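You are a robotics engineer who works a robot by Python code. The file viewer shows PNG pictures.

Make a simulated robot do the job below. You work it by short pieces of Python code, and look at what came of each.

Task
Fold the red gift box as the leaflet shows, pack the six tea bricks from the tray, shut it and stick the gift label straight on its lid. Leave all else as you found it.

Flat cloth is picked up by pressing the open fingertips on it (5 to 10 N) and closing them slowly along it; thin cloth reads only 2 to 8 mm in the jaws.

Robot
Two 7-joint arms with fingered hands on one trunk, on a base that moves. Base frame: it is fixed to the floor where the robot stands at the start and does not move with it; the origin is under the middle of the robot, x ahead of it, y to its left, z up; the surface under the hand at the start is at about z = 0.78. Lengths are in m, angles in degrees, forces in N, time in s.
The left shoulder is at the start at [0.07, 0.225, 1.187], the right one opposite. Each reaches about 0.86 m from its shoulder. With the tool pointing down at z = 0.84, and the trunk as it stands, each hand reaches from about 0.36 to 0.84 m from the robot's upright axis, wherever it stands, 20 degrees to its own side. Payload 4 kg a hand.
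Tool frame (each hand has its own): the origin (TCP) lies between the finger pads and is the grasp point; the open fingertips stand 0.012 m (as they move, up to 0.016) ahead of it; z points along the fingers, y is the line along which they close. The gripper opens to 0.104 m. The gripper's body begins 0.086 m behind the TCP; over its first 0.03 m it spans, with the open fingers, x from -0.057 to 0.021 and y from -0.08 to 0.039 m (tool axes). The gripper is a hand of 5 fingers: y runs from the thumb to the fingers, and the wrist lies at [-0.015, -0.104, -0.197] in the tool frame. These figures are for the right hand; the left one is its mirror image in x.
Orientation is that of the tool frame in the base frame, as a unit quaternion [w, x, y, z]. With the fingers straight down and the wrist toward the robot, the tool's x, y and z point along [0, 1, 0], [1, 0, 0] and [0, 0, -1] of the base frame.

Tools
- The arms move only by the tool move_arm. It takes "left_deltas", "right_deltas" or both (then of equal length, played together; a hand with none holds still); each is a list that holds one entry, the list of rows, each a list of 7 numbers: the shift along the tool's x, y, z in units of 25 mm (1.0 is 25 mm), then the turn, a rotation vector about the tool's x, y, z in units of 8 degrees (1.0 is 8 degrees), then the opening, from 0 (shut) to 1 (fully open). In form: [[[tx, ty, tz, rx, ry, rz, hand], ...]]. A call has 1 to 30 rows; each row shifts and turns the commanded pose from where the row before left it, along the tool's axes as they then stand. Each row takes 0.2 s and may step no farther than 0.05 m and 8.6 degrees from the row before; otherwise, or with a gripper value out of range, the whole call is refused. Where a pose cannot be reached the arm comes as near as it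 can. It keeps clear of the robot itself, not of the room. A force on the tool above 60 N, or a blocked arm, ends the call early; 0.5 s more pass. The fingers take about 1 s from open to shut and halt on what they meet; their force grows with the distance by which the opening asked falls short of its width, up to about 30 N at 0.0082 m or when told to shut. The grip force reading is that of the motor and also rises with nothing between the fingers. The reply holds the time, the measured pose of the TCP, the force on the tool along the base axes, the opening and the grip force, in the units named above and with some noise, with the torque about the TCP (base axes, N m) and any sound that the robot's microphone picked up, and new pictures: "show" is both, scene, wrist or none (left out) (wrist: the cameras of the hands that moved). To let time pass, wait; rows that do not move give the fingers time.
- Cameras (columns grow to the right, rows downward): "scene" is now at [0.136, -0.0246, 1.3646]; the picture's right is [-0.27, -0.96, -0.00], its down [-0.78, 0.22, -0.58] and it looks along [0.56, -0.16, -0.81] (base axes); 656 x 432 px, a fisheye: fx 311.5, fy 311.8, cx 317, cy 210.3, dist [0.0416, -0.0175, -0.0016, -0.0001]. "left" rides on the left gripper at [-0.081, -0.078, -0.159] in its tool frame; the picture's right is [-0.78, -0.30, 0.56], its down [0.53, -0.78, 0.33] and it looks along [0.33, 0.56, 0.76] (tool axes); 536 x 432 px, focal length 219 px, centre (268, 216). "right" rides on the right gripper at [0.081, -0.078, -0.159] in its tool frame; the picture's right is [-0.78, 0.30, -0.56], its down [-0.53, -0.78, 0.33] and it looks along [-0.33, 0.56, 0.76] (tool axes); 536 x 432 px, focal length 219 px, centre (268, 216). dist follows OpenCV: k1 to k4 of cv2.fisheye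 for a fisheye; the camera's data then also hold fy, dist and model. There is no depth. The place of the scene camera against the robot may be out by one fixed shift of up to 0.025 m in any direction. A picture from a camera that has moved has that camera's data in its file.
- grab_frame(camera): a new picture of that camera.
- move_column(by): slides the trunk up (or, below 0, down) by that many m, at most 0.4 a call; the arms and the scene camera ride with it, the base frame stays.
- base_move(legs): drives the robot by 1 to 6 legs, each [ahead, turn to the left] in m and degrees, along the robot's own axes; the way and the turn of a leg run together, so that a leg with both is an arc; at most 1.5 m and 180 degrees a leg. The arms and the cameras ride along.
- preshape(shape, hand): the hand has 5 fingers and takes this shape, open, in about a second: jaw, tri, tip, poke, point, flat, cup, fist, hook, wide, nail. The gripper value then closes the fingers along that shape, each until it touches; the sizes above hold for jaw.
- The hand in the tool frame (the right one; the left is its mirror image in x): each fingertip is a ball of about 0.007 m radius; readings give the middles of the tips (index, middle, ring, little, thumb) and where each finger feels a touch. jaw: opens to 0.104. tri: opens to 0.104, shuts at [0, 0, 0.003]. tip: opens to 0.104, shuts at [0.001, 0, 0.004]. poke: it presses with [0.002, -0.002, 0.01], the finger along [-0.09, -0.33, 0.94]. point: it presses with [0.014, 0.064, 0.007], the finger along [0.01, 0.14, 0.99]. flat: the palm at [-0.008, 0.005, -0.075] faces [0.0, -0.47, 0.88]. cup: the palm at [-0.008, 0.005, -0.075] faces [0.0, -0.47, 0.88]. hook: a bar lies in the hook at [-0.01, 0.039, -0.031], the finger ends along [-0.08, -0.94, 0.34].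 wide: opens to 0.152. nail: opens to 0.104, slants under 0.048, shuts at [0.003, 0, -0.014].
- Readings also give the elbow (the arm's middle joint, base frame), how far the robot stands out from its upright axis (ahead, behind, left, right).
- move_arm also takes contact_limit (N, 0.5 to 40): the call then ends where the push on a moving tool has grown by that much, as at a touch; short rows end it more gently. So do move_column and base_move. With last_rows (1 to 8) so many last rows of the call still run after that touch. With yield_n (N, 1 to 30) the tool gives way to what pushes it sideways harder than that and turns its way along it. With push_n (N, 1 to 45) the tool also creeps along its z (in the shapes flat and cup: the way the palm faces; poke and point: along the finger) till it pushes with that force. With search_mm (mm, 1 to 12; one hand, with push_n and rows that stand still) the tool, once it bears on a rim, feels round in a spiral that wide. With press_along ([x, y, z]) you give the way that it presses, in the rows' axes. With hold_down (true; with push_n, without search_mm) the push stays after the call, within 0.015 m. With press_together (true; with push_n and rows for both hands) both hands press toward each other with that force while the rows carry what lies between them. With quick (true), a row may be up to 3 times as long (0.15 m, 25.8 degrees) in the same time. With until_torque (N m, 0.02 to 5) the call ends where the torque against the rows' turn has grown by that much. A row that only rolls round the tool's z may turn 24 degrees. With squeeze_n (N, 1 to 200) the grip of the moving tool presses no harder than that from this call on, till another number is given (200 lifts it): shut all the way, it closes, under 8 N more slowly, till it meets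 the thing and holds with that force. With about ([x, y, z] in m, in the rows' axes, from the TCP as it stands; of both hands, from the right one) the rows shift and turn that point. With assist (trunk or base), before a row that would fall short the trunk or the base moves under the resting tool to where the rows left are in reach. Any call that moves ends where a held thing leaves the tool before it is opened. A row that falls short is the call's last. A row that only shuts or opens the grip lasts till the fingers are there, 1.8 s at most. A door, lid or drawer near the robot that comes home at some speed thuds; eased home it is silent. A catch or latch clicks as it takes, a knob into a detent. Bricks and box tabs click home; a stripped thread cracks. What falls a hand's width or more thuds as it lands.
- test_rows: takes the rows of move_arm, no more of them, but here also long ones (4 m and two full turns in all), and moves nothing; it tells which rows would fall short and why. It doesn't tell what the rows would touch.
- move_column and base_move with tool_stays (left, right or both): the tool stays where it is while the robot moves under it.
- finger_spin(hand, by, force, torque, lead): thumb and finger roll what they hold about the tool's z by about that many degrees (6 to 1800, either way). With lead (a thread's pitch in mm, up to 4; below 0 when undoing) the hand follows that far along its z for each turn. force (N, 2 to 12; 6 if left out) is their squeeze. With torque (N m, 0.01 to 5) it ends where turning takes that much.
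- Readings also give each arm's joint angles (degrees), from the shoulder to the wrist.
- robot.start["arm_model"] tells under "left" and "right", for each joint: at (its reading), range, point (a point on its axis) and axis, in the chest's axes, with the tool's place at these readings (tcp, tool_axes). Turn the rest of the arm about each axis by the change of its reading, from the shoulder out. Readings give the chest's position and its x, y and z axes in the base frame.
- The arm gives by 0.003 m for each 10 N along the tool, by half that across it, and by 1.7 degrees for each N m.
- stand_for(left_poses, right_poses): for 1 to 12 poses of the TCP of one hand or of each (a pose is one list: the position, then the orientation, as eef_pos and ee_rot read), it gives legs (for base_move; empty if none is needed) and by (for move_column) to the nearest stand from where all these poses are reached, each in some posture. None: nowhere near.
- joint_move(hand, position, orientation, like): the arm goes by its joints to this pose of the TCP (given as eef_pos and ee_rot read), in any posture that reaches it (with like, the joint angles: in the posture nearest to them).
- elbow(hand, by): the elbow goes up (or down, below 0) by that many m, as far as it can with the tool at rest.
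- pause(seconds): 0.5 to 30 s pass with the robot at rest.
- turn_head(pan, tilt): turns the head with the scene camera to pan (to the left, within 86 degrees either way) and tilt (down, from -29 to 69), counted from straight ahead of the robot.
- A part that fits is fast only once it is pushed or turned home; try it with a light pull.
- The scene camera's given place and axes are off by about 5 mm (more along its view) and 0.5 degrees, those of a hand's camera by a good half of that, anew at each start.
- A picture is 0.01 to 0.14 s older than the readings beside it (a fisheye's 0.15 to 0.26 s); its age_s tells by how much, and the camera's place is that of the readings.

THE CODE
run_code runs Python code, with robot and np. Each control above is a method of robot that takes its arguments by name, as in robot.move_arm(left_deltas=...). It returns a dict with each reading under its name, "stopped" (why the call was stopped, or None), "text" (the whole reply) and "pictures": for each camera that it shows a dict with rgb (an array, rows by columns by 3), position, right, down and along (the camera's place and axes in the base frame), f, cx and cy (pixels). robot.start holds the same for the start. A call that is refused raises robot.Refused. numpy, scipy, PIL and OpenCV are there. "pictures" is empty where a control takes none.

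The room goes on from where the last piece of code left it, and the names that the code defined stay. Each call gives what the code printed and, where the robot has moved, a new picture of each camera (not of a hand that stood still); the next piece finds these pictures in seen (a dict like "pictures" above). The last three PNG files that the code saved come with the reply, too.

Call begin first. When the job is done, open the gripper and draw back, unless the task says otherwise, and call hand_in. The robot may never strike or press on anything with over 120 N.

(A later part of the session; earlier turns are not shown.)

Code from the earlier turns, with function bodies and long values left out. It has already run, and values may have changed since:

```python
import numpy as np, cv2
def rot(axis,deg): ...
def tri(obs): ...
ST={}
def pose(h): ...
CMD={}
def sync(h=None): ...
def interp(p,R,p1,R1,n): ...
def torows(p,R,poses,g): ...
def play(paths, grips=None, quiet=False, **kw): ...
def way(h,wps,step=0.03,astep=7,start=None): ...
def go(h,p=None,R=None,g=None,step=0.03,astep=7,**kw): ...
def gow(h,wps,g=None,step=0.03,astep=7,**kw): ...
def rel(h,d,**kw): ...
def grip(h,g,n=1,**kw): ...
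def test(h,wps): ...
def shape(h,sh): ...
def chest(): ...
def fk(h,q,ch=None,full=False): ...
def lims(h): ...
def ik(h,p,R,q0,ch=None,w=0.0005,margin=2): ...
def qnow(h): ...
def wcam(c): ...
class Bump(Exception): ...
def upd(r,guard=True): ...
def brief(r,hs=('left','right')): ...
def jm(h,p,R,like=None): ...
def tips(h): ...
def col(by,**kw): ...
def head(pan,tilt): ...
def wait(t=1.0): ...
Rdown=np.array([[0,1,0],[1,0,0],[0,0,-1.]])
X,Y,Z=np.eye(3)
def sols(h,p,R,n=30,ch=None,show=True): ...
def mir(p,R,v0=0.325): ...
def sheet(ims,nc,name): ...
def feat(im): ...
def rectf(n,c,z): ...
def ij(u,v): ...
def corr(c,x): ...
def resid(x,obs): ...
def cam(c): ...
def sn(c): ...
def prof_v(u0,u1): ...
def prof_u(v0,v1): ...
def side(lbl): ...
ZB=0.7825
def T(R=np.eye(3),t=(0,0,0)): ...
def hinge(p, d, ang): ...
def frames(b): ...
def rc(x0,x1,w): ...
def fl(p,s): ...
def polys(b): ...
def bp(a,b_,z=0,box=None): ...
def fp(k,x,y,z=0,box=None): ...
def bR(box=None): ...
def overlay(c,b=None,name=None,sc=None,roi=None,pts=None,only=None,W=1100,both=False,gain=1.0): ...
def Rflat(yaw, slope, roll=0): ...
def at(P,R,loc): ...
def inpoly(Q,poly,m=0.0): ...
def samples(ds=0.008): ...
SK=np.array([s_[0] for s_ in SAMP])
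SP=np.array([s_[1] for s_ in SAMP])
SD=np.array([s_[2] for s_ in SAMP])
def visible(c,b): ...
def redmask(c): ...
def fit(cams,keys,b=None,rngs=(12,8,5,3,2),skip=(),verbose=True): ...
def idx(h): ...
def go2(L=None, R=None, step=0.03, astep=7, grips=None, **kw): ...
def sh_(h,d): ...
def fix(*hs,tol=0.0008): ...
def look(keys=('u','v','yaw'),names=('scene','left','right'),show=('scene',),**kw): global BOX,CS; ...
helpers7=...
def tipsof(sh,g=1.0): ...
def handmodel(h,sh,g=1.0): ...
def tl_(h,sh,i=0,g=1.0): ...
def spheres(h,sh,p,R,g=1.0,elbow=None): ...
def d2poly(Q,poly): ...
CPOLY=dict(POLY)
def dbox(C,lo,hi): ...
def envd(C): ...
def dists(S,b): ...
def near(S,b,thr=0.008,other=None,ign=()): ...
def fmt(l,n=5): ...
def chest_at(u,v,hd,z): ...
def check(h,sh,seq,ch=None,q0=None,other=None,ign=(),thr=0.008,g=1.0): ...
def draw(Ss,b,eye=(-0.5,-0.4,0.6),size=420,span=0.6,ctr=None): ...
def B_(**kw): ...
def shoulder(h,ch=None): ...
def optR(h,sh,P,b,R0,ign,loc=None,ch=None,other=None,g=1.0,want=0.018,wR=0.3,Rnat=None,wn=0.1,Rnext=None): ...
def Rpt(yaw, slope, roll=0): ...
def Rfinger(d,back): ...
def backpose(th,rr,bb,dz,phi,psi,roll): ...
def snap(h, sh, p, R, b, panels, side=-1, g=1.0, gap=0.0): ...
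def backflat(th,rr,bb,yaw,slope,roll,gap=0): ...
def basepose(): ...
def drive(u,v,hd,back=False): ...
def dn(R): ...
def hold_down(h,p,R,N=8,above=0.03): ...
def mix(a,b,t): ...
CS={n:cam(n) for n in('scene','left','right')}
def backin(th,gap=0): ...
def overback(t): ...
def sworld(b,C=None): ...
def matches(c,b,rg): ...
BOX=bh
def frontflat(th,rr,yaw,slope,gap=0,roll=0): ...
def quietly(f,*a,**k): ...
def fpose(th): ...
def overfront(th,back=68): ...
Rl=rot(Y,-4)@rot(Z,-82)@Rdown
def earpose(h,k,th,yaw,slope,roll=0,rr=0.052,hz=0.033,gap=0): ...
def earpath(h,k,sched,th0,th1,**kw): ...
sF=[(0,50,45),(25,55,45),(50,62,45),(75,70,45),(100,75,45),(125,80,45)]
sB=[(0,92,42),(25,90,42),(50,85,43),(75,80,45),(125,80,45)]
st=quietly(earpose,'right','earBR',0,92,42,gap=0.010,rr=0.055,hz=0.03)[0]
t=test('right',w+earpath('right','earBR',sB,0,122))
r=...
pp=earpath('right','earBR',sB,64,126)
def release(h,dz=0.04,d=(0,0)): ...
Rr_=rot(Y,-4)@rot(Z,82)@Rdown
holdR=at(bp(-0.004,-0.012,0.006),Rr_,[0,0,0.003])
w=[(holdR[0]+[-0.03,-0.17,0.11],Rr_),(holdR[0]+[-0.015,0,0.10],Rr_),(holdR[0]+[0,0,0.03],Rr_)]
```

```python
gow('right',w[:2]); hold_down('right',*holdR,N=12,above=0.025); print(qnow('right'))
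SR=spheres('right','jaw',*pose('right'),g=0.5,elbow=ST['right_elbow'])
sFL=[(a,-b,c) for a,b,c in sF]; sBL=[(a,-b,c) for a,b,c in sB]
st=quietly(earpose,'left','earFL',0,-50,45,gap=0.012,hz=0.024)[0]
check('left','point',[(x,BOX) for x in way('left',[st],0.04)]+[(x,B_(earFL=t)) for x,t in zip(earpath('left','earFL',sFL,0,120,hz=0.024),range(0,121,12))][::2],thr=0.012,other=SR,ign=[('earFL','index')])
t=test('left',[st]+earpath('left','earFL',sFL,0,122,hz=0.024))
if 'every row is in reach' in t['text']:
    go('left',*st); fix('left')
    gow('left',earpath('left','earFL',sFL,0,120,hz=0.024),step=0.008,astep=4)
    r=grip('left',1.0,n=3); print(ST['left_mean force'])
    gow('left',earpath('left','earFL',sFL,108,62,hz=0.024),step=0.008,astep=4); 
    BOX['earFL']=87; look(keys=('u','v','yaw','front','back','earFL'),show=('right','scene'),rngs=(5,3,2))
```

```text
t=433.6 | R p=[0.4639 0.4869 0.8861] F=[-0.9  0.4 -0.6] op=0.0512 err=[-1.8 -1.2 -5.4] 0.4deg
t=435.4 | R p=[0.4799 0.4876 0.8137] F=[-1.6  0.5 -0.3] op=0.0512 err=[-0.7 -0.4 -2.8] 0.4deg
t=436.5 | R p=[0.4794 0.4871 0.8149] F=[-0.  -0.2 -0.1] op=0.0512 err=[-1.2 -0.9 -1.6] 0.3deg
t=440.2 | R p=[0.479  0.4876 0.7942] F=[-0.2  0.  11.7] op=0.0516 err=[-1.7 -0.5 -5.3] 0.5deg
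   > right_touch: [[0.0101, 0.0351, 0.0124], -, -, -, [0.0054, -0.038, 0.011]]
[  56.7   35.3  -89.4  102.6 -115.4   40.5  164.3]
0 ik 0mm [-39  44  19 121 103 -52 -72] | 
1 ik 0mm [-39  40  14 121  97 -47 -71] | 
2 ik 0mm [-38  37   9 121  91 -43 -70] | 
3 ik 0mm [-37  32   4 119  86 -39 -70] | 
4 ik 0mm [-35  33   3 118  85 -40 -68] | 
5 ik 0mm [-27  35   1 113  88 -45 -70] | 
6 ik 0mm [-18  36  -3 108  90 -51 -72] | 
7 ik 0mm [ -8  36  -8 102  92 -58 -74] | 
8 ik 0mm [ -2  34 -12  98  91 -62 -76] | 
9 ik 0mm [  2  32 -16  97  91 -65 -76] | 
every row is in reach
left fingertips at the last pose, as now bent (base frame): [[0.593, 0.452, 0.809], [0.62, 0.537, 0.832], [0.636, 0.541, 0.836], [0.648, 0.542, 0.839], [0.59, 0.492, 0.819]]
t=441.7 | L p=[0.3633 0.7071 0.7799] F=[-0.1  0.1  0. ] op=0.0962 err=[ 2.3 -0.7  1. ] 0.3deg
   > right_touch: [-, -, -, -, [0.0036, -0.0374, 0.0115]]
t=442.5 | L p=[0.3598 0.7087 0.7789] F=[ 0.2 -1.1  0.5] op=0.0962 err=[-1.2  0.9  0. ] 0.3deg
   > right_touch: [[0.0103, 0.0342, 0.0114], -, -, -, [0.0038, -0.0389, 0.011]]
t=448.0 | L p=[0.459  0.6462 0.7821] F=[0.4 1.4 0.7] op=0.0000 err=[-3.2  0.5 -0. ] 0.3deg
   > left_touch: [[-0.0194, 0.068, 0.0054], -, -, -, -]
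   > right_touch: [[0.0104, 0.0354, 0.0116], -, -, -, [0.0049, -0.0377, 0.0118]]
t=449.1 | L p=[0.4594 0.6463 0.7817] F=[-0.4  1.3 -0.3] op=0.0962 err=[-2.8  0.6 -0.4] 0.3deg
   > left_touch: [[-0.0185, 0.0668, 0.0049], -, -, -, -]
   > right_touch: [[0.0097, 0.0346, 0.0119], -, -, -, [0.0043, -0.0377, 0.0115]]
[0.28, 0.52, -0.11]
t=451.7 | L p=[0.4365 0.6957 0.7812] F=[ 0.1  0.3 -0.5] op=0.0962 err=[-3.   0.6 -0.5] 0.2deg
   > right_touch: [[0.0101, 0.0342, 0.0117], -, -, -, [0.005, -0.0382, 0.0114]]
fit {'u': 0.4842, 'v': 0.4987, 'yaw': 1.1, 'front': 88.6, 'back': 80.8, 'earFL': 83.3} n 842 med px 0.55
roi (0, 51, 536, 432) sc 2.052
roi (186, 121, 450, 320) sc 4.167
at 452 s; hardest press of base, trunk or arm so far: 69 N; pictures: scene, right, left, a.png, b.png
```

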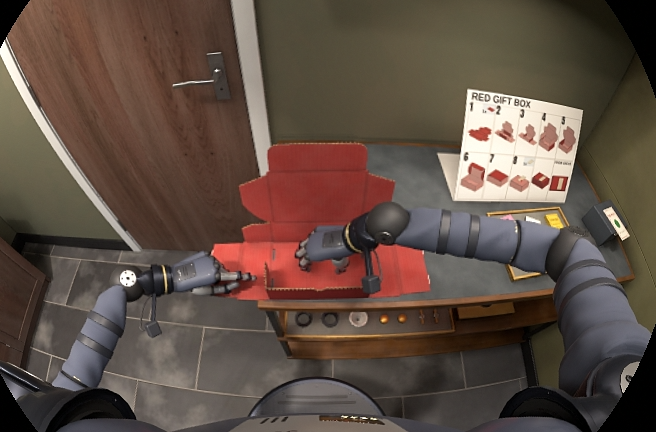

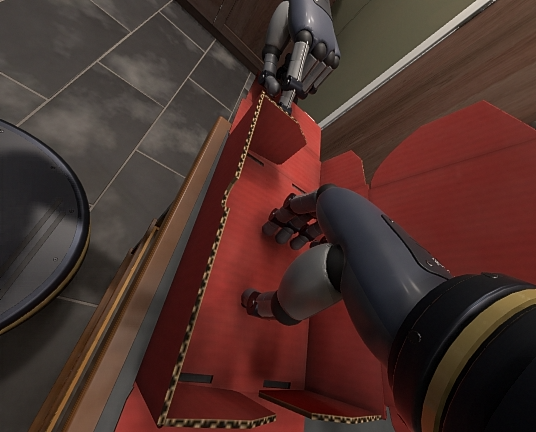

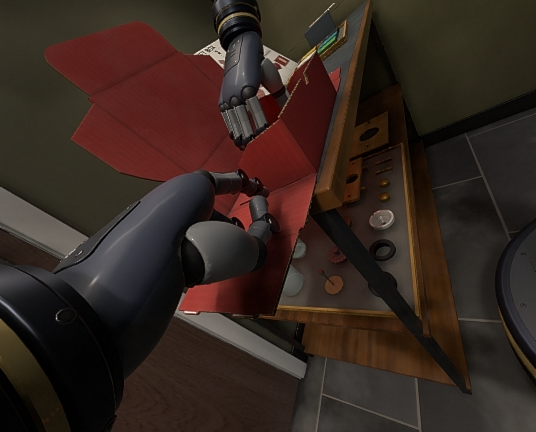

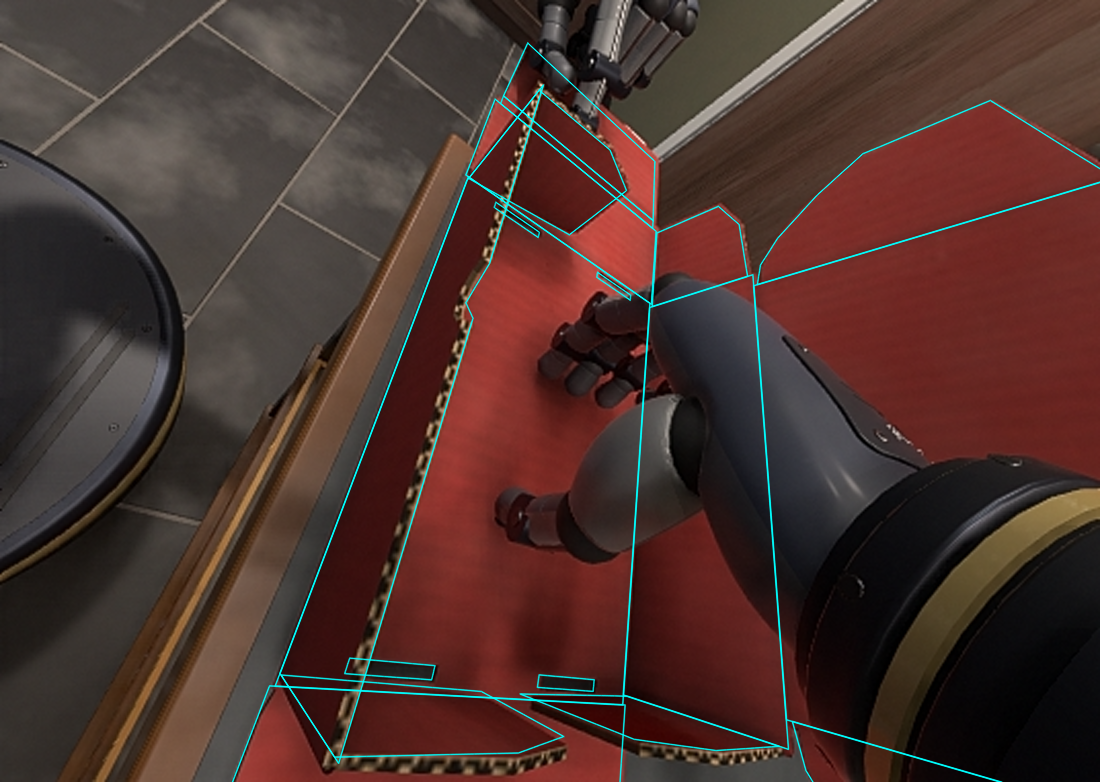

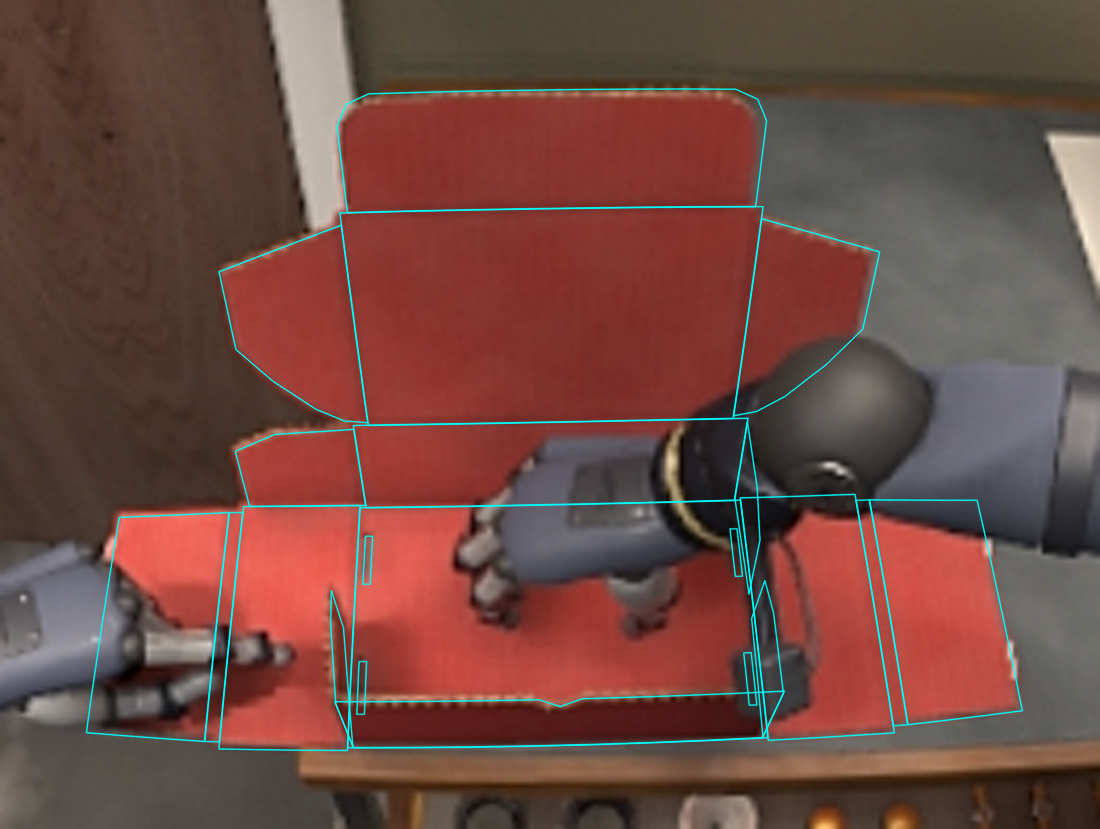

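```python
gow('left',earpath('left','earFL',sFL,74,126,hz=0.024),step=0.008,astep=4); grip('left',1.0,n=3,quiet=True)
gow('left',earpath('left','earFL',sFL,114,62,hz=0.024),step=0.01,astep=4,quiet=True); BOX['earFL']=88
st=quietly(earpose,'left','earBL',0,-92,42,gap=0.010,rr=0.055,hz=0.024)[0]
w=[(CMD['left'][0]+[0.02,0.06,0.0],CMD['left'][1]),(st[0]+[0,0.04,0],st[1]),st]
check('left','point',[(x,BOX) for x in way('left',w,0.04)],thr=0.015)
t=test('left',w+earpath('left','earBL',sBL,0,126,hz=0.024))
if 'every row is in reach' in t['text']:
    gow('left',w[:2]); fix('left'); go('left',*st,step=0.01)
    gow('left',earpath('left','earBL',sBL,0,124,hz=0.024),step=0.008,astep=4)
    r=grip('left',1.0,n=3); print(ST['left_mean force'])
    gow('left',earpath('left','earBL',sBL,112,62,hz=0.024),step=0.008,astep=4); 
    go('left',CMD['left'][0]+[-0.05,0.06,0.05],rot(Y,10)@CMD['left'][1])
    BOX['earBL']=87; look(keys=('u','v','yaw','front','back','earFL','earBL'),show=('right','scene','left'),rngs=(5,3,2))
```

```text
t=454.3 | L p=[0.4588 0.6384 0.7791] F=[ 0.3  1.2 -0.2] op=0.0962 err=[-2.3 -0.7 -1.9] 0.3deg
   > left_touch: [[-0.0175, 0.0679, 0.0048], -, -, -, -]
   > right_touch: [[0.0103, 0.0349, 0.0121], -, -, -, [0.0038, -0.0381, 0.0125]]
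0 ik 0mm [-11  39  -5 100  96 -57 -77] | 
1 ik 0mm [ -9  40  -3  96 100 -60 -80] | 
2 ik 0mm [  3  38  -7  85 101 -68 -85] | 
3 ik 0mm [ 14  35 -12  72 102 -77 -91] | 
4 ik 0mm [ 27  32 -16  56 100 -86 -99] | innL/index3:15
5 ik 0mm [  43   25  -21   29   97  -94 -113] | 
6 ik 0mm [  39   24  -21   39   97  -90 -107] | earBL/index2:10 earBL/index3:10
every row is in reach
left fingertips at the last pose, as now bent (base frame): [[0.639, 0.436, 0.812], [0.667, 0.522, 0.836], [0.683, 0.526, 0.839], [0.695, 0.527, 0.843], [0.637, 0.476, 0.822]]
t=460.4 | L p=[0.5904 0.7552 0.7735] F=[-0.3 -0.2  0.5] op=0.0960 err=[-2.  -0.3  0.3] 0.3deg
   > right_touch: [[0.0096, 0.0339, 0.0116], -, -, -, [0.003, -0.0377, 0.0126]]
t=460.9 | L p=[0.5919 0.7558 0.7723] F=[ 0.8  0.2 -0.1] op=0.0960 err=[-0.5  0.3 -0.9] 0.4deg
   > right_touch: [[0.0101, 0.0341, 0.0117], -, -, -, [0.0032, -0.0376, 0.0122]]
t=462.2 | L p=[0.5929 0.7162 0.772 ] F=[-0.3  0.4 -0.5] op=0.0960 err=[ 0.5  0.7 -1.2] 0.4deg
   > right_touch: [[0.0101, 0.0352, 0.0118], -, -, -, [0.0042, -0.0379, 0.0109]]
t=467.3 | L p=[0.5126 0.6426 0.7859] F=[ 1.2  2.1 -0.8] op=0.0001 err=[-0.4  1.4 -1.4] 0.4deg
   > left_touch: [[-0.0097, 0.0702, 0.005], -, -, -, -]
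   > right_touch: [[0.0099, 0.0347, 0.0116], -, -, -, [0.0026, -0.0383, 0.0104]]
t=468.0 | L p=[0.5123 0.6424 0.7869] F=[0.  0.3 0.5] op=0.0958 err=[-0.8  1.2 -0.4] 0.4deg
   > left_touch: [[-0.0109, 0.0688, 0.0054], -, -, -, -]
   > right_touch: [[0.01, 0.0349, 0.0116], -, -, -, [0.0039, -0.0375, 0.0122]]
[-0.34, 0.96, 0.07]
t=470.6 | L p=[0.521  0.6958 0.784 ] F=[0.1 0.  0.1] op=0.0958 err=[-0.6  1.1 -1.2] 0.4deg
   > right_touch: [[0.01, 0.0352, 0.0119], -, -, -, [0.0045, -0.0377, 0.0109]]
t=472.0 | L p=[0.4727 0.7566 0.837 ] F=[-0.3  0.3  0.9] op=0.0958 err=[1.2 1.9 1.8] 0.4deg
   > right_touch: [-, -, -, -, [0.004, -0.0372, 0.0121]]
fit {'u': 0.4855, 'v': 0.4983, 'yaw': 1.4, 'front': 86.6, 'back': 83.3, 'earFL': 91.6, 'earBL': 85.7} n 863 med px 0.52
roi (0, 52, 536, 432) sc 2.052
roi (186, 125, 450, 320) sc 4.167
roi (86, 26, 374, 313) sc 3.819
at 472 s; hardest press of base, trunk or arm so far: 69 N; pictures: scene, left, a.png, b.png, c.png
```

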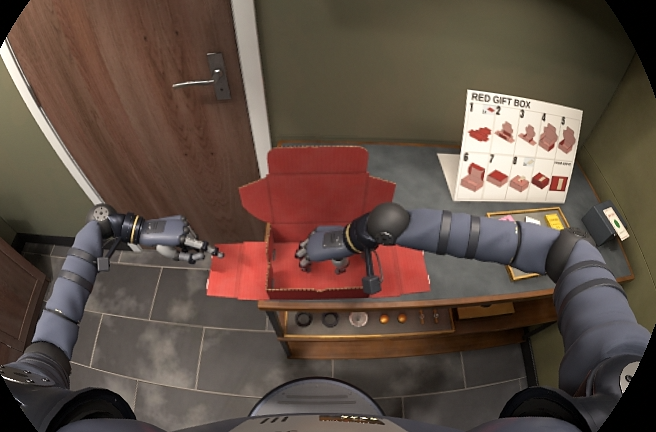

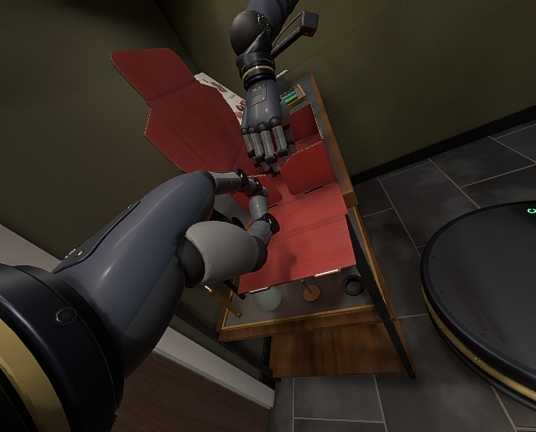

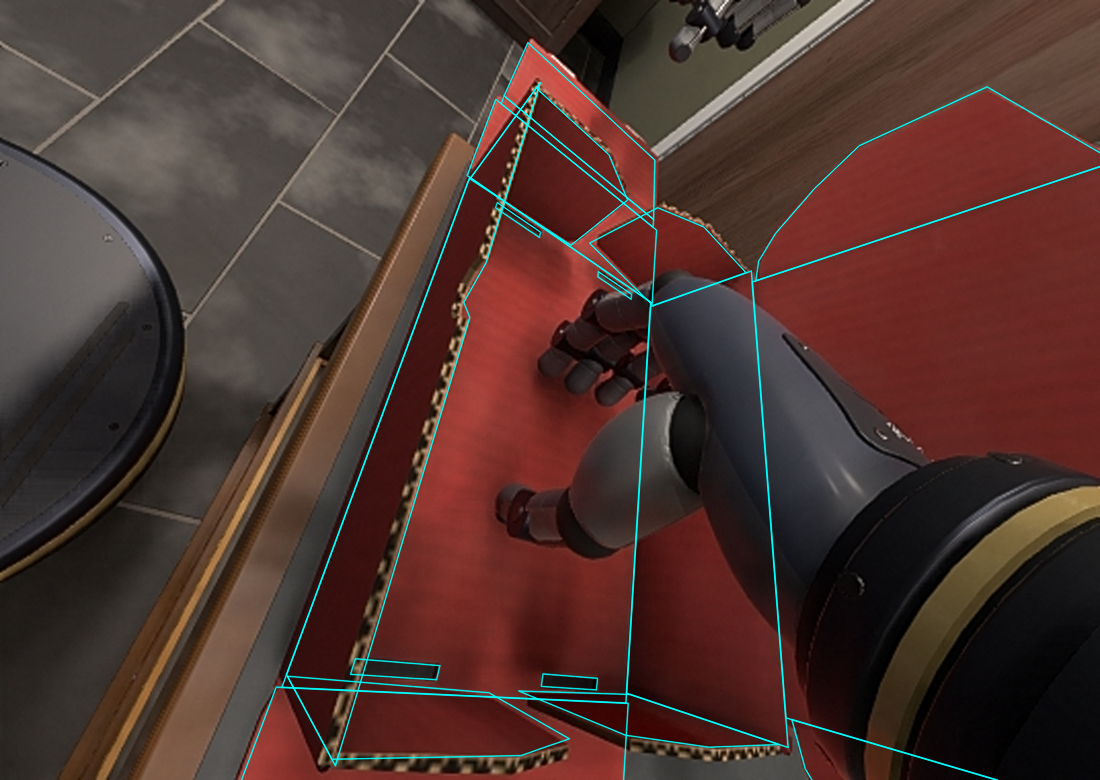

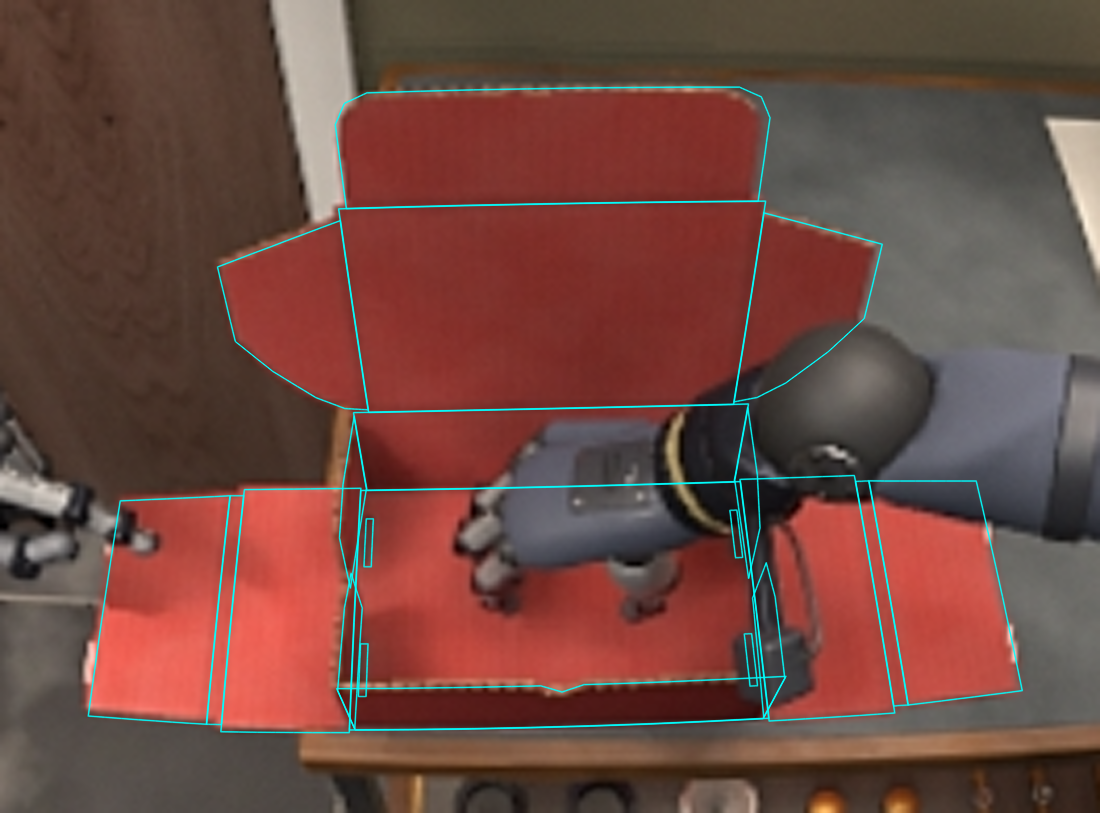

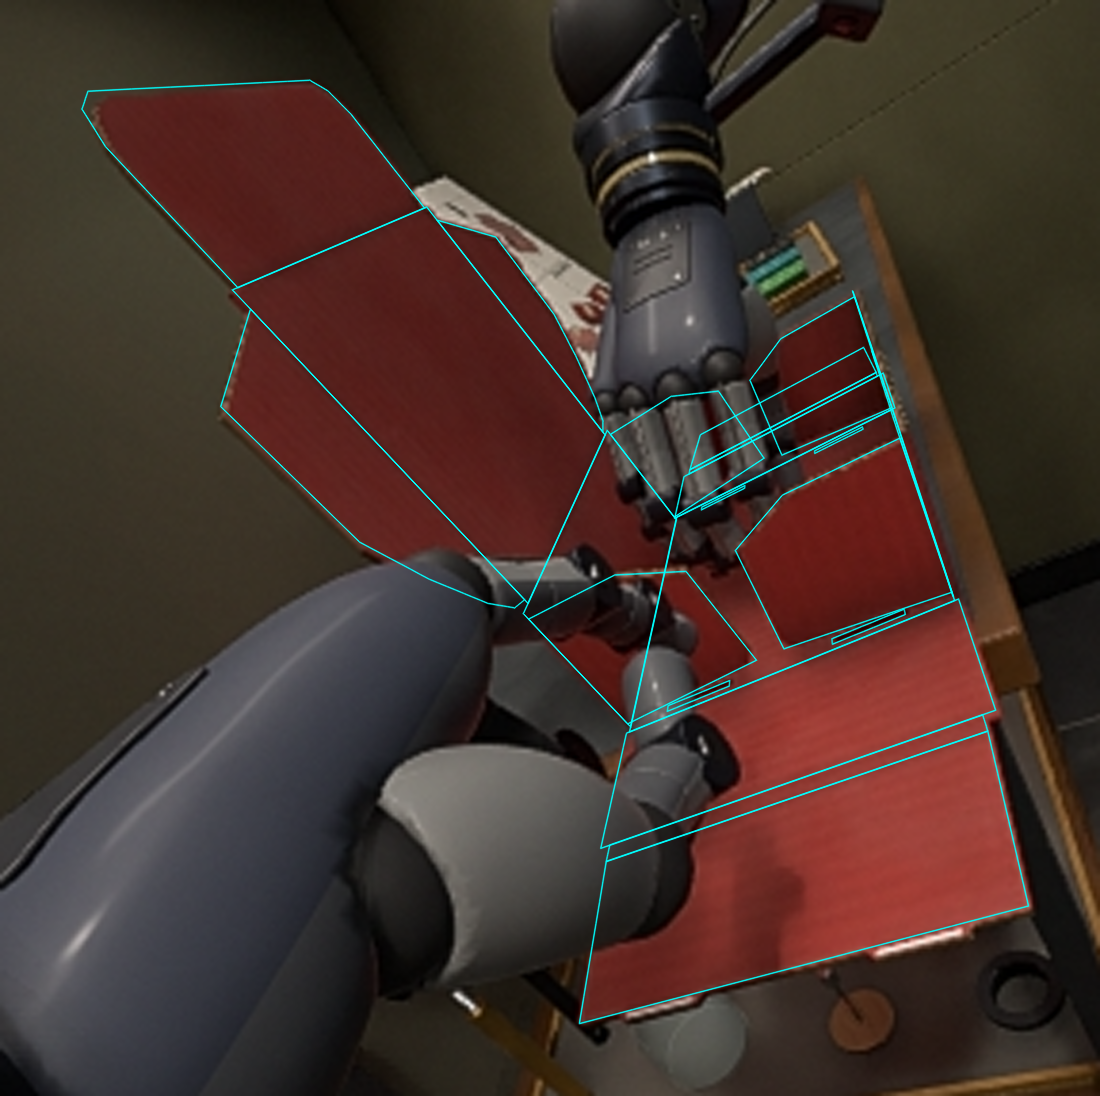

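```python
BOX['z']=ZB-0.0015
def bp(a,b_,z=0,box=None): return (frames(box or BOX)['base']@np.array([a,b_,z+0.0015,1.]))[:3]
def sworld(b,C=None):
    F=frames(b); M=np.array([F[k] for k in SK]); P=np.einsum('nij,nj->ni',M,SP)[:,:3]
    if C is not None:
        n=M[:,:3,2]; P=P+n*0.0015*np.sign(((C-P)*n).sum(1))[:,None]
    return P,np.einsum('nij,nj->ni',M,SD)[:,:3]
s7=helpers7[helpers7.index('def dists'):helpers7.index('def near')].replace('L[:,2]+0.00125)-0.00125','L[:,2])-0.0015'); exec(s7)
def snap(h,sh,p,R,b,panels,side=-1,g=1.0,gap=0.0):
    F=frames(b); S=spheres(h,sh,p,R,g); best=None
    for k in panels:
        L=(S[0]-F[k][:3,3])@F[k][:3,:3]; d2=d2poly(L[:,:2],CPOLY[k]); m=d2<S[1]
        if m.any():
            zz=side*L[m,2]-0.0015-np.sqrt(S[1][m]**2-d2[m]**2); i=zz.argmin()
            if best is None or zz[i]<best[0]: best=(zz[i],k,str(S[2][m][i]),L[m][i][:2])
    n=F[panels[0]][:3,2]
    return (p-side*n*(best[0]-gap),R),best
go('left',CMD['left'][0]+[-0.02,0.06,0.0],rot(Z,0)@CMD['left'][1]); shape('left','flat')
look(keys=('u','v','yaw','front','back','earFL','earBL','earFR','earBR'),show=(),rngs=(4,2,2))
def sideflat(h,th,rr,yaw,slope,gap=0,aa=0.0,inn=0):
    n='L' if h=='left' else 'R'; sg=1 if h=='left' else -1
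    b=B_(**{'side'+n:th,'inn'+n:inn}); R=rot(Z,BOX['yaw'])@Rflat(-sg*yaw,slope); P=fp('side'+n,rr,-sg*aa,-0.012,b)
    ps,info=snap(h,'flat',*at(P,R,tl_(h,'flat',1)),b,['side'+n,'strip'+n,'inn'+n],gap=gap); print(th,info[1:],round(info[0],3))
    return ps,b
sl=[sideflat('left',*a) for a in [(0,0.09,85,-12,0.008),(10,0.09,85,-10),(25,0.075,85,-6),(40,0.06,85,0),(55,0.055,85,6),(70,0.055,85,12),(82,0.055,85,16),(92,0.055,85,20)]]
p,R=sl[0][0]; pre=[(p+[0,0.085,0.08],R),(p+[0,0.085,0.0],R)]
SR=spheres('right','jaw',*pose('right'),g=0.5,elbow=ST['right_elbow'])
check('left','flat',[(x,BOX) for x in way('left',pre,0.05,20)]+sl,other=SR,thr=0.012)
test('left',pre+[x[0] for x in sl])
```

```text
t=473.0 | L p=[0.4529 0.8167 0.8361] F=[-0.4  0.7 -0.6] op=0.0958 err=[1.4 2.  0.9] 0.4deg
   > right_touch: [[0.0094, 0.0343, 0.0121], -, -, -, [0.0032, -0.0374, 0.0125]]
t=473.9 | L p=[0.4535 0.8168 0.836 ] F=[ 0.2  0.5 -0.6] op=0.0002 err=[2.  2.1 0.8] 0.4deg
   > right_touch: [[0.0098, 0.0343, 0.0122], -, -, -, [0.0038, -0.038, 0.0111]]
fit {'u': 0.4844, 'v': 0.4995, 'yaw': 1.2, 'front': 88.2, 'back': 82.6, 'earFL': 91.3, 'earBL': 84.3, 'earFR': 87.3, 'earBR': 89.1} n 870 med px 0.57
0 ('innL', 'index1', array([0.064 , 0.0241])) -0.007
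10 ('innL', 'index1', array([0.0648, 0.024 ])) 0.0
25 ('stripL', 'middle3', array([0.0075, 0.    ])) 0.003
40 ('sideL', 'middle3', array([0.06, 0.  ])) 0.003
55 ('sideL', 'middle3', array([0.055, 0.   ])) 0.003
70 ('sideL', 'middle3', array([ 0.055, -0.   ])) 0.003
82 ('sideL', 'middle3', array([0.055, 0.   ])) 0.003
92 ('sideL', 'middle3', array([0.055, 0.   ])) 0.003
0 ik 0mm [  9  43  -6  66 113 -92 -99] | 
1 ik 0mm [  18   38   -8   42  113 -101 -118] | 
2 ik 0mm [  29   33  -13   18  108 -104 -132] | 
3 ik 11mm [  33   31  -16    7  105 -101 -141] | 
4 ik 0mm [  21   27  -13   31  109  -94 -128] | innL/index1:8 innL/index2:8
5 ik 0mm [  13   31  -11   49  110  -90 -117] | innL/index1:0 innL/index2:0 innL/index3:1 innL/middle3:3 innL/middle2:5
6 ik 0mm [   8   34  -11   64  109  -84 -108] | stripL/middle3:0 innL/middle3:0 innL/index2:2 innL/index3:2 sideL/middle3:3
7 ik 0mm [  6  36 -12  76 104 -79 -99] | sideL/middle3:0 stripL/middle3:3 innL/index2:5 innL/index3:5 stripL/index3:6
8 ik 0mm [  5  38 -13  85  99 -75 -90] | sideL/middle3:0 stripL/middle3:6 sideL/index3:7 stripL/index3:7 innL/index3:8
9 ik 0mm [  6  41 -15  92  93 -74 -80] | sideL/middle3:0 stripL/middle3:7 sideL/index3:7 stripL/index3:9 sideL/ring3:11
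10 ik 0mm [  7  42 -16  97  88 -74 -74] | sideL/middle3:0 stripL/middle3:7 sideL/index3:8 earBL/middle3:9 stripL/index3:10
11 ik 0mm [  9  42 -19 101  83 -74 -67] | sideL/middle3:0 earBL/middle3:3 earFL/middle3:5 stripL/middle3:7 earBL/ring3:7
left hand would fall short: row 2, 3 (row 2: the arm is stretched; short by 0.036 m and 0.0 degrees; another posture of the arm reaches the last pose; with assist the robot looks for a place from which the rows are in reach)
left fingertips at the last pose, as now bent (base frame): [[0.602, 0.493, 0.83], [0.622, 0.476, 0.832], [0.644, 0.485, 0.832], [0.669, 0.506, 0.84], [0.578, 0.533, 0.855]]
at 474 s; hardest press of base, trunk or arm so far: 69 N; pictures: scene, left
```

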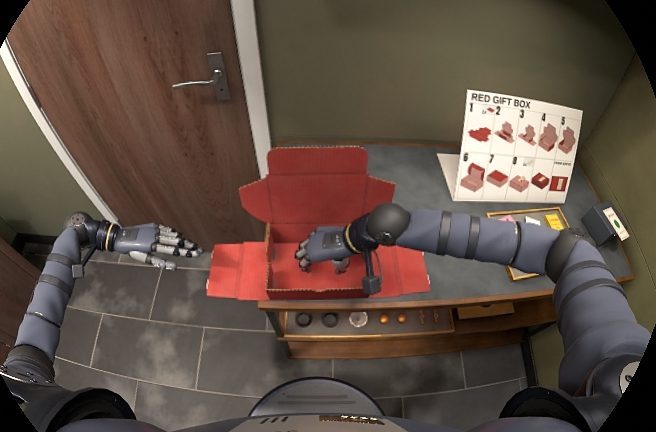

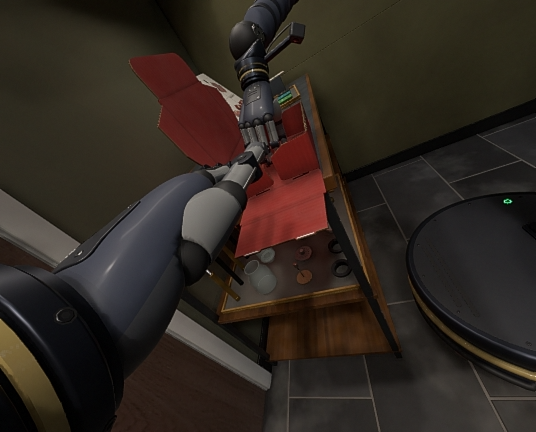

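```python
sl=[sideflat('left',*a) for a in [(0,0.105,58,-7,0.008,0.005),(10,0.10,60,-7,0,0.005),(25,0.082,68,-5,0,0.003),(40,0.065,75,0),(55,0.055,78,6),(70,0.055,78,12),(82,0.055,78,16),(91,0.055,78,20)]]
p,R=sl[0][0]; pre=[(p+[-0.01,0.065,0.09],R),(p+[-0.01,0.065,0.0],R)]
check('left','flat',[(x,BOX) for x in way('left',pre,0.05,20)]+sl,other=SR,thr=0.012)
t=test('left',pre+[x[0] for x in sl])
if 'every row is in reach' in t['text']:
    go('left',*pre[0]); fix('left'); go('left',*pre[1],step=0.02); go('left',*sl[0][0],step=0.015)
    gow('left',[x[0] for x in sl[1:5]],step=0.008,astep=3)
    r=grip('left',1.0,n=3); print(ST['left_mean force'],ST['right_mean force'])
    BOX['sideL']=53; look(keys=('sideL','innL','front','back','earFL','earBL'),show=('scene','right'))
```

```text
0 ('innL', 'index1', array([0.0618, 0.0384])) -0.011
10 ('innL', 'index1', array([0.0601, 0.0372])) -0.005
25 ('innL', 'index2', array([0.0236, 0.0262])) 0.002
40 ('sideL', 'middle3', array([0.065, 0.   ])) 0.004
55 ('sideL', 'middle3', array([0.055, 0.   ])) 0.003
70 ('sideL', 'middle3', array([ 0.055, -0.   ])) 0.003
82 ('sideL', 'middle3', array([0.055, 0.   ])) 0.003
91 ('sideL', 'middle3', array([0.055, 0.   ])) 0.003
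0 ik 0mm [ -8  44   5  85 112 -76 -89] | 
1 ik 0mm [-18  35  13  84 115 -69 -99] | 
2 ik 0mm [ -14   32   11   74  114  -71 -107] | 
3 ik 0mm [  -8   30    9   62  113  -73 -115] | 
4 ik 0mm [ -10   25    5   71  109  -66 -110] | innL/index1:8 innL/index2:8
5 ik 0mm [ -12   28    5   78  109  -65 -105] | innL/index1:0 innL/index2:0 innL/index3:2 innL/middle3:9 innL/middle2:9
6 ik 0mm [ -9  31   1  82 106 -69 -99] | innL/index2:0 innL/index3:0 innL/middle3:2 innL/index1:3 stripL/middle3:4
7 ik 0mm [ -5  34  -4  86 101 -71 -93] | sideL/middle3:-0 stripL/middle3:0 innL/index2:3 innL/index3:3 stripL/index3:3
8 ik 0mm [ -2  37  -7  91  95 -71 -85] | sideL/middle3:0 sideL/index3:4 stripL/index3:5 stripL/middle3:6 innL/index2:6
9 ik 0mm [ -2  39  -9  98  89 -70 -75] | sideL/middle3:-0 sideL/index3:5 stripL/index3:7 stripL/middle3:7 innL/index3:9
10 ik 0mm [  0  40 -11 103  83 -70 -67] | sideL/middle3:0 sideL/index3:5 stripL/middle3:7 stripL/index3:8 earBL/middle3:9
11 ik 0mm [  2  41 -13 106  78 -71 -61] | sideL/middle3:-0 earBL/middle3:4 sideL/index3:5 earFL/middle3:6 stripL/middle3:7
every row is in reach
left fingertips at the last pose, as now bent (base frame): [[0.6, 0.491, 0.83], [0.622, 0.477, 0.832], [0.643, 0.489, 0.832], [0.664, 0.512, 0.84], [0.571, 0.529, 0.855]]
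t=475.5 | L p=[0.4242 0.8357 0.7618] F=[-0.4  0.1 -0.2] op=0.0002 err=[-0.4  1.  -0.9] 0.4deg
   > right_touch: [[0.0103, 0.034, 0.012], -, -, -, [0.004, -0.0386, 0.0126]]
t=476.4 | L p=[0.4243 0.8352 0.7636] F=[ 1.  -0.7 -0.1] op=0.0002 err=[-0.3  0.5  0.9] 0.2deg
   > right_touch: [-, -, -, -, [0.0041, -0.0384, 0.0117]]
t=477.9 | L p=[0.4251 0.8346 0.6742] F=[ 0.1 -0.1  0. ] op=0.0002 err=[ 0.5 -0.1  1.5] 0.1deg
   > right_touch: [[0.0104, 0.0346, 0.0122], -, -, -, [0.0043, -0.0383, 0.0108]]
t=479.4 | L p=[0.4335 0.7689 0.674 ] F=[0.2 0.1 0.5] op=0.0002 err=[-1.1 -0.8  1.3] 0.2deg
   > right_touch: [[0.0087, 0.0366, 0.0118], -, -, -, [0.0038, -0.0379, 0.0118]]
t=482.7 | L p=[0.4508 0.732  0.7634] F=[-0.4  2.6 -1.2] op=0.0002 err=[0.7 0.1 0.4] 0.2deg
   > left_touch: [-, [0.0058, 0.1115, -0.0175], -, -, -]
   > right_touch: [-, -, -, -, [0.0039, -0.0386, 0.0119]]
t=483.8 | L p=[0.4508 0.732  0.7636] F=[-0.4  2.  -0.4] op=0.0002 err=[0.7 0.1 0.6] 0.2deg
   > left_touch: [-, [0.006, 0.1152, -0.0215], -, -, -]
   > right_touch: [-, -, -, -, [0.0043, -0.0381, 0.0118]]
[0.12, 1.46, -1.18] [-0.74, 0.46, 12.43]
fit {'sideL': 59.8, 'innL': 0.6, 'front': 88.0, 'back': 82.7, 'earFL': 91.6, 'earBL': 86.2} n 832 med px 0.50
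roi (202, 126, 450, 321) sc 4.435
roi (0, 0, 536, 432) sc 2.052
at 484 s; hardest press of base, trunk or arm so far: 69 N; pictures: scene, left, a.png, b.png
```

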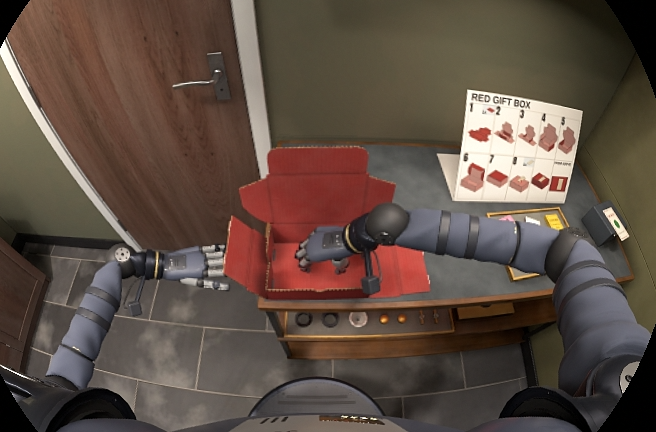

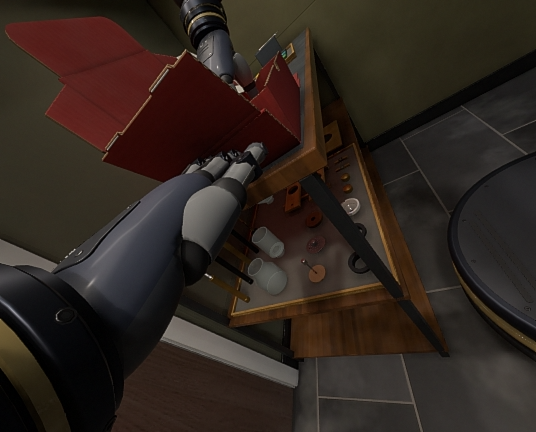

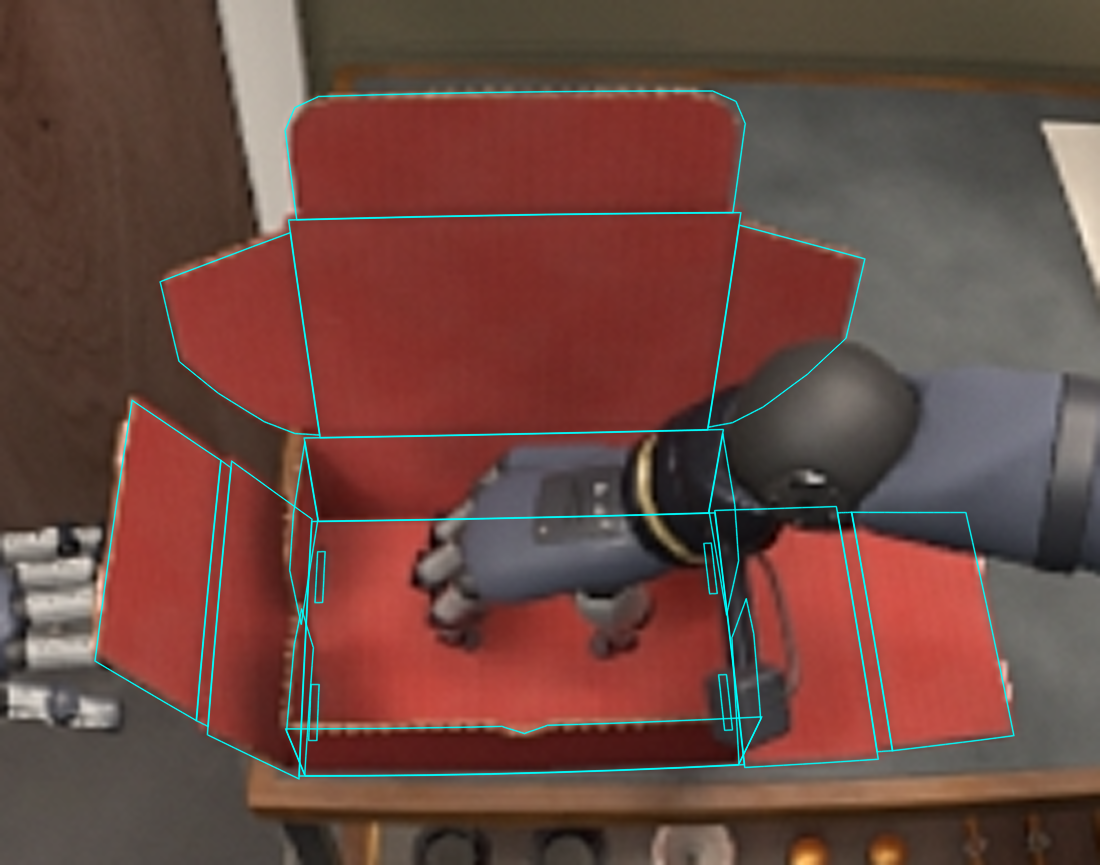

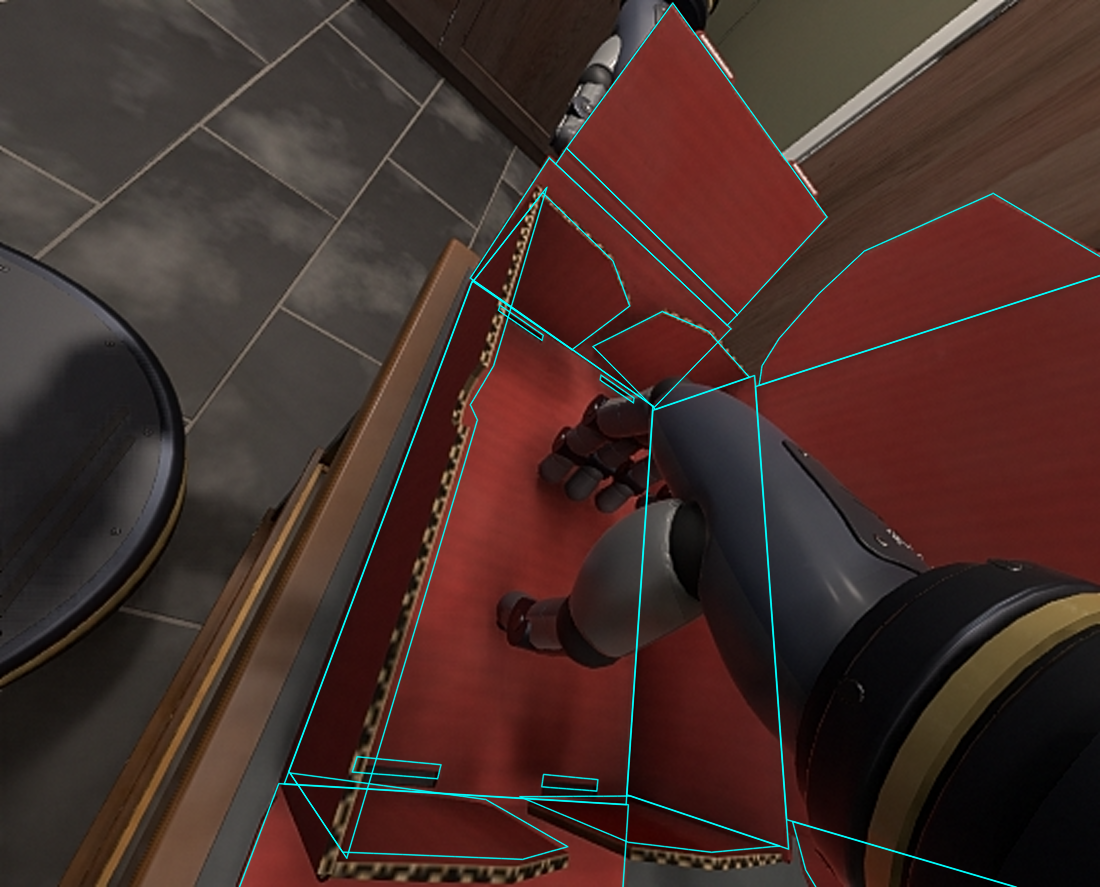

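```python
BOX.update(front=86,innL=0)
gow('left',[sl[5][0],sl[6][0],mix(sl[6][0],sl[7][0],0.5)],step=0.005,astep=3)
r=grip('left',1.0,n=6); print(ST['left_mean force'],ST['right_mean force'])
BOX['sideL']=89; look(keys=('sideL','innL'),show=('scene','right'))
gow('left',[sl[6][0],sl[5][0],sl[4][0],sl[3][0]],step=0.01,astep=4)
BOX['sideL']=62; look(keys=('sideL','innL'),show=())
overlay(CS['scene'],name='c.png');
```

```text
t=486.1 | L p=[0.4494 0.7146 0.7977] F=[-1.2  2.1 -0.2] op=0.0002 err=[ 1.  -0.4  0.6] 0.3deg
   > left_touch: [-, [0.0073, 0.1136, -0.0186], -, -, -]
   > right_touch: [[0.0096, 0.0342, 0.0118], -, -, -, [0.0041, -0.039, 0.0109]]
t=487.5 | L p=[0.4489 0.7131 0.7985] F=[-0.5  0.9  1. ] op=0.0002 err=[ 0.5 -1.9  1.4] 0.3deg
   > left_touch: [-, [0.0069, 0.1136, -0.0196], -, -, -]
   > right_touch: [[0.0093, 0.0345, 0.0121], -, -, -, [0.0041, -0.038, 0.0121]]
[0.42, 1.46, -0.54] [-0.75, -0.17, 12.82]
fit {'sideL': 85.9, 'innL': 8.6} n 803 med px 0.50
roi (217, 125, 450, 321) sc 4.721
roi (0, 0, 536, 432) sc 2.052
t=489.6 | L p=[0.4473 0.7401 0.7491] F=[ 0.6 -0.   0.6] op=0.0002 err=[ 0.1 -0.5  0.2] 0.2deg
   > right_touch: [[0.01, 0.0345, 0.0125], -, -, -, [0.0034, -0.0377, 0.0108]]
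fit {'sideL': 59.6, 'innL': -1.0} n 828 med px 0.54
roi (201, 125, 450, 321) sc 4.418
at 490 s; hardest press of base, trunk or arm so far: 69 N; pictures: scene, left, a.png, b.png, c.png
```

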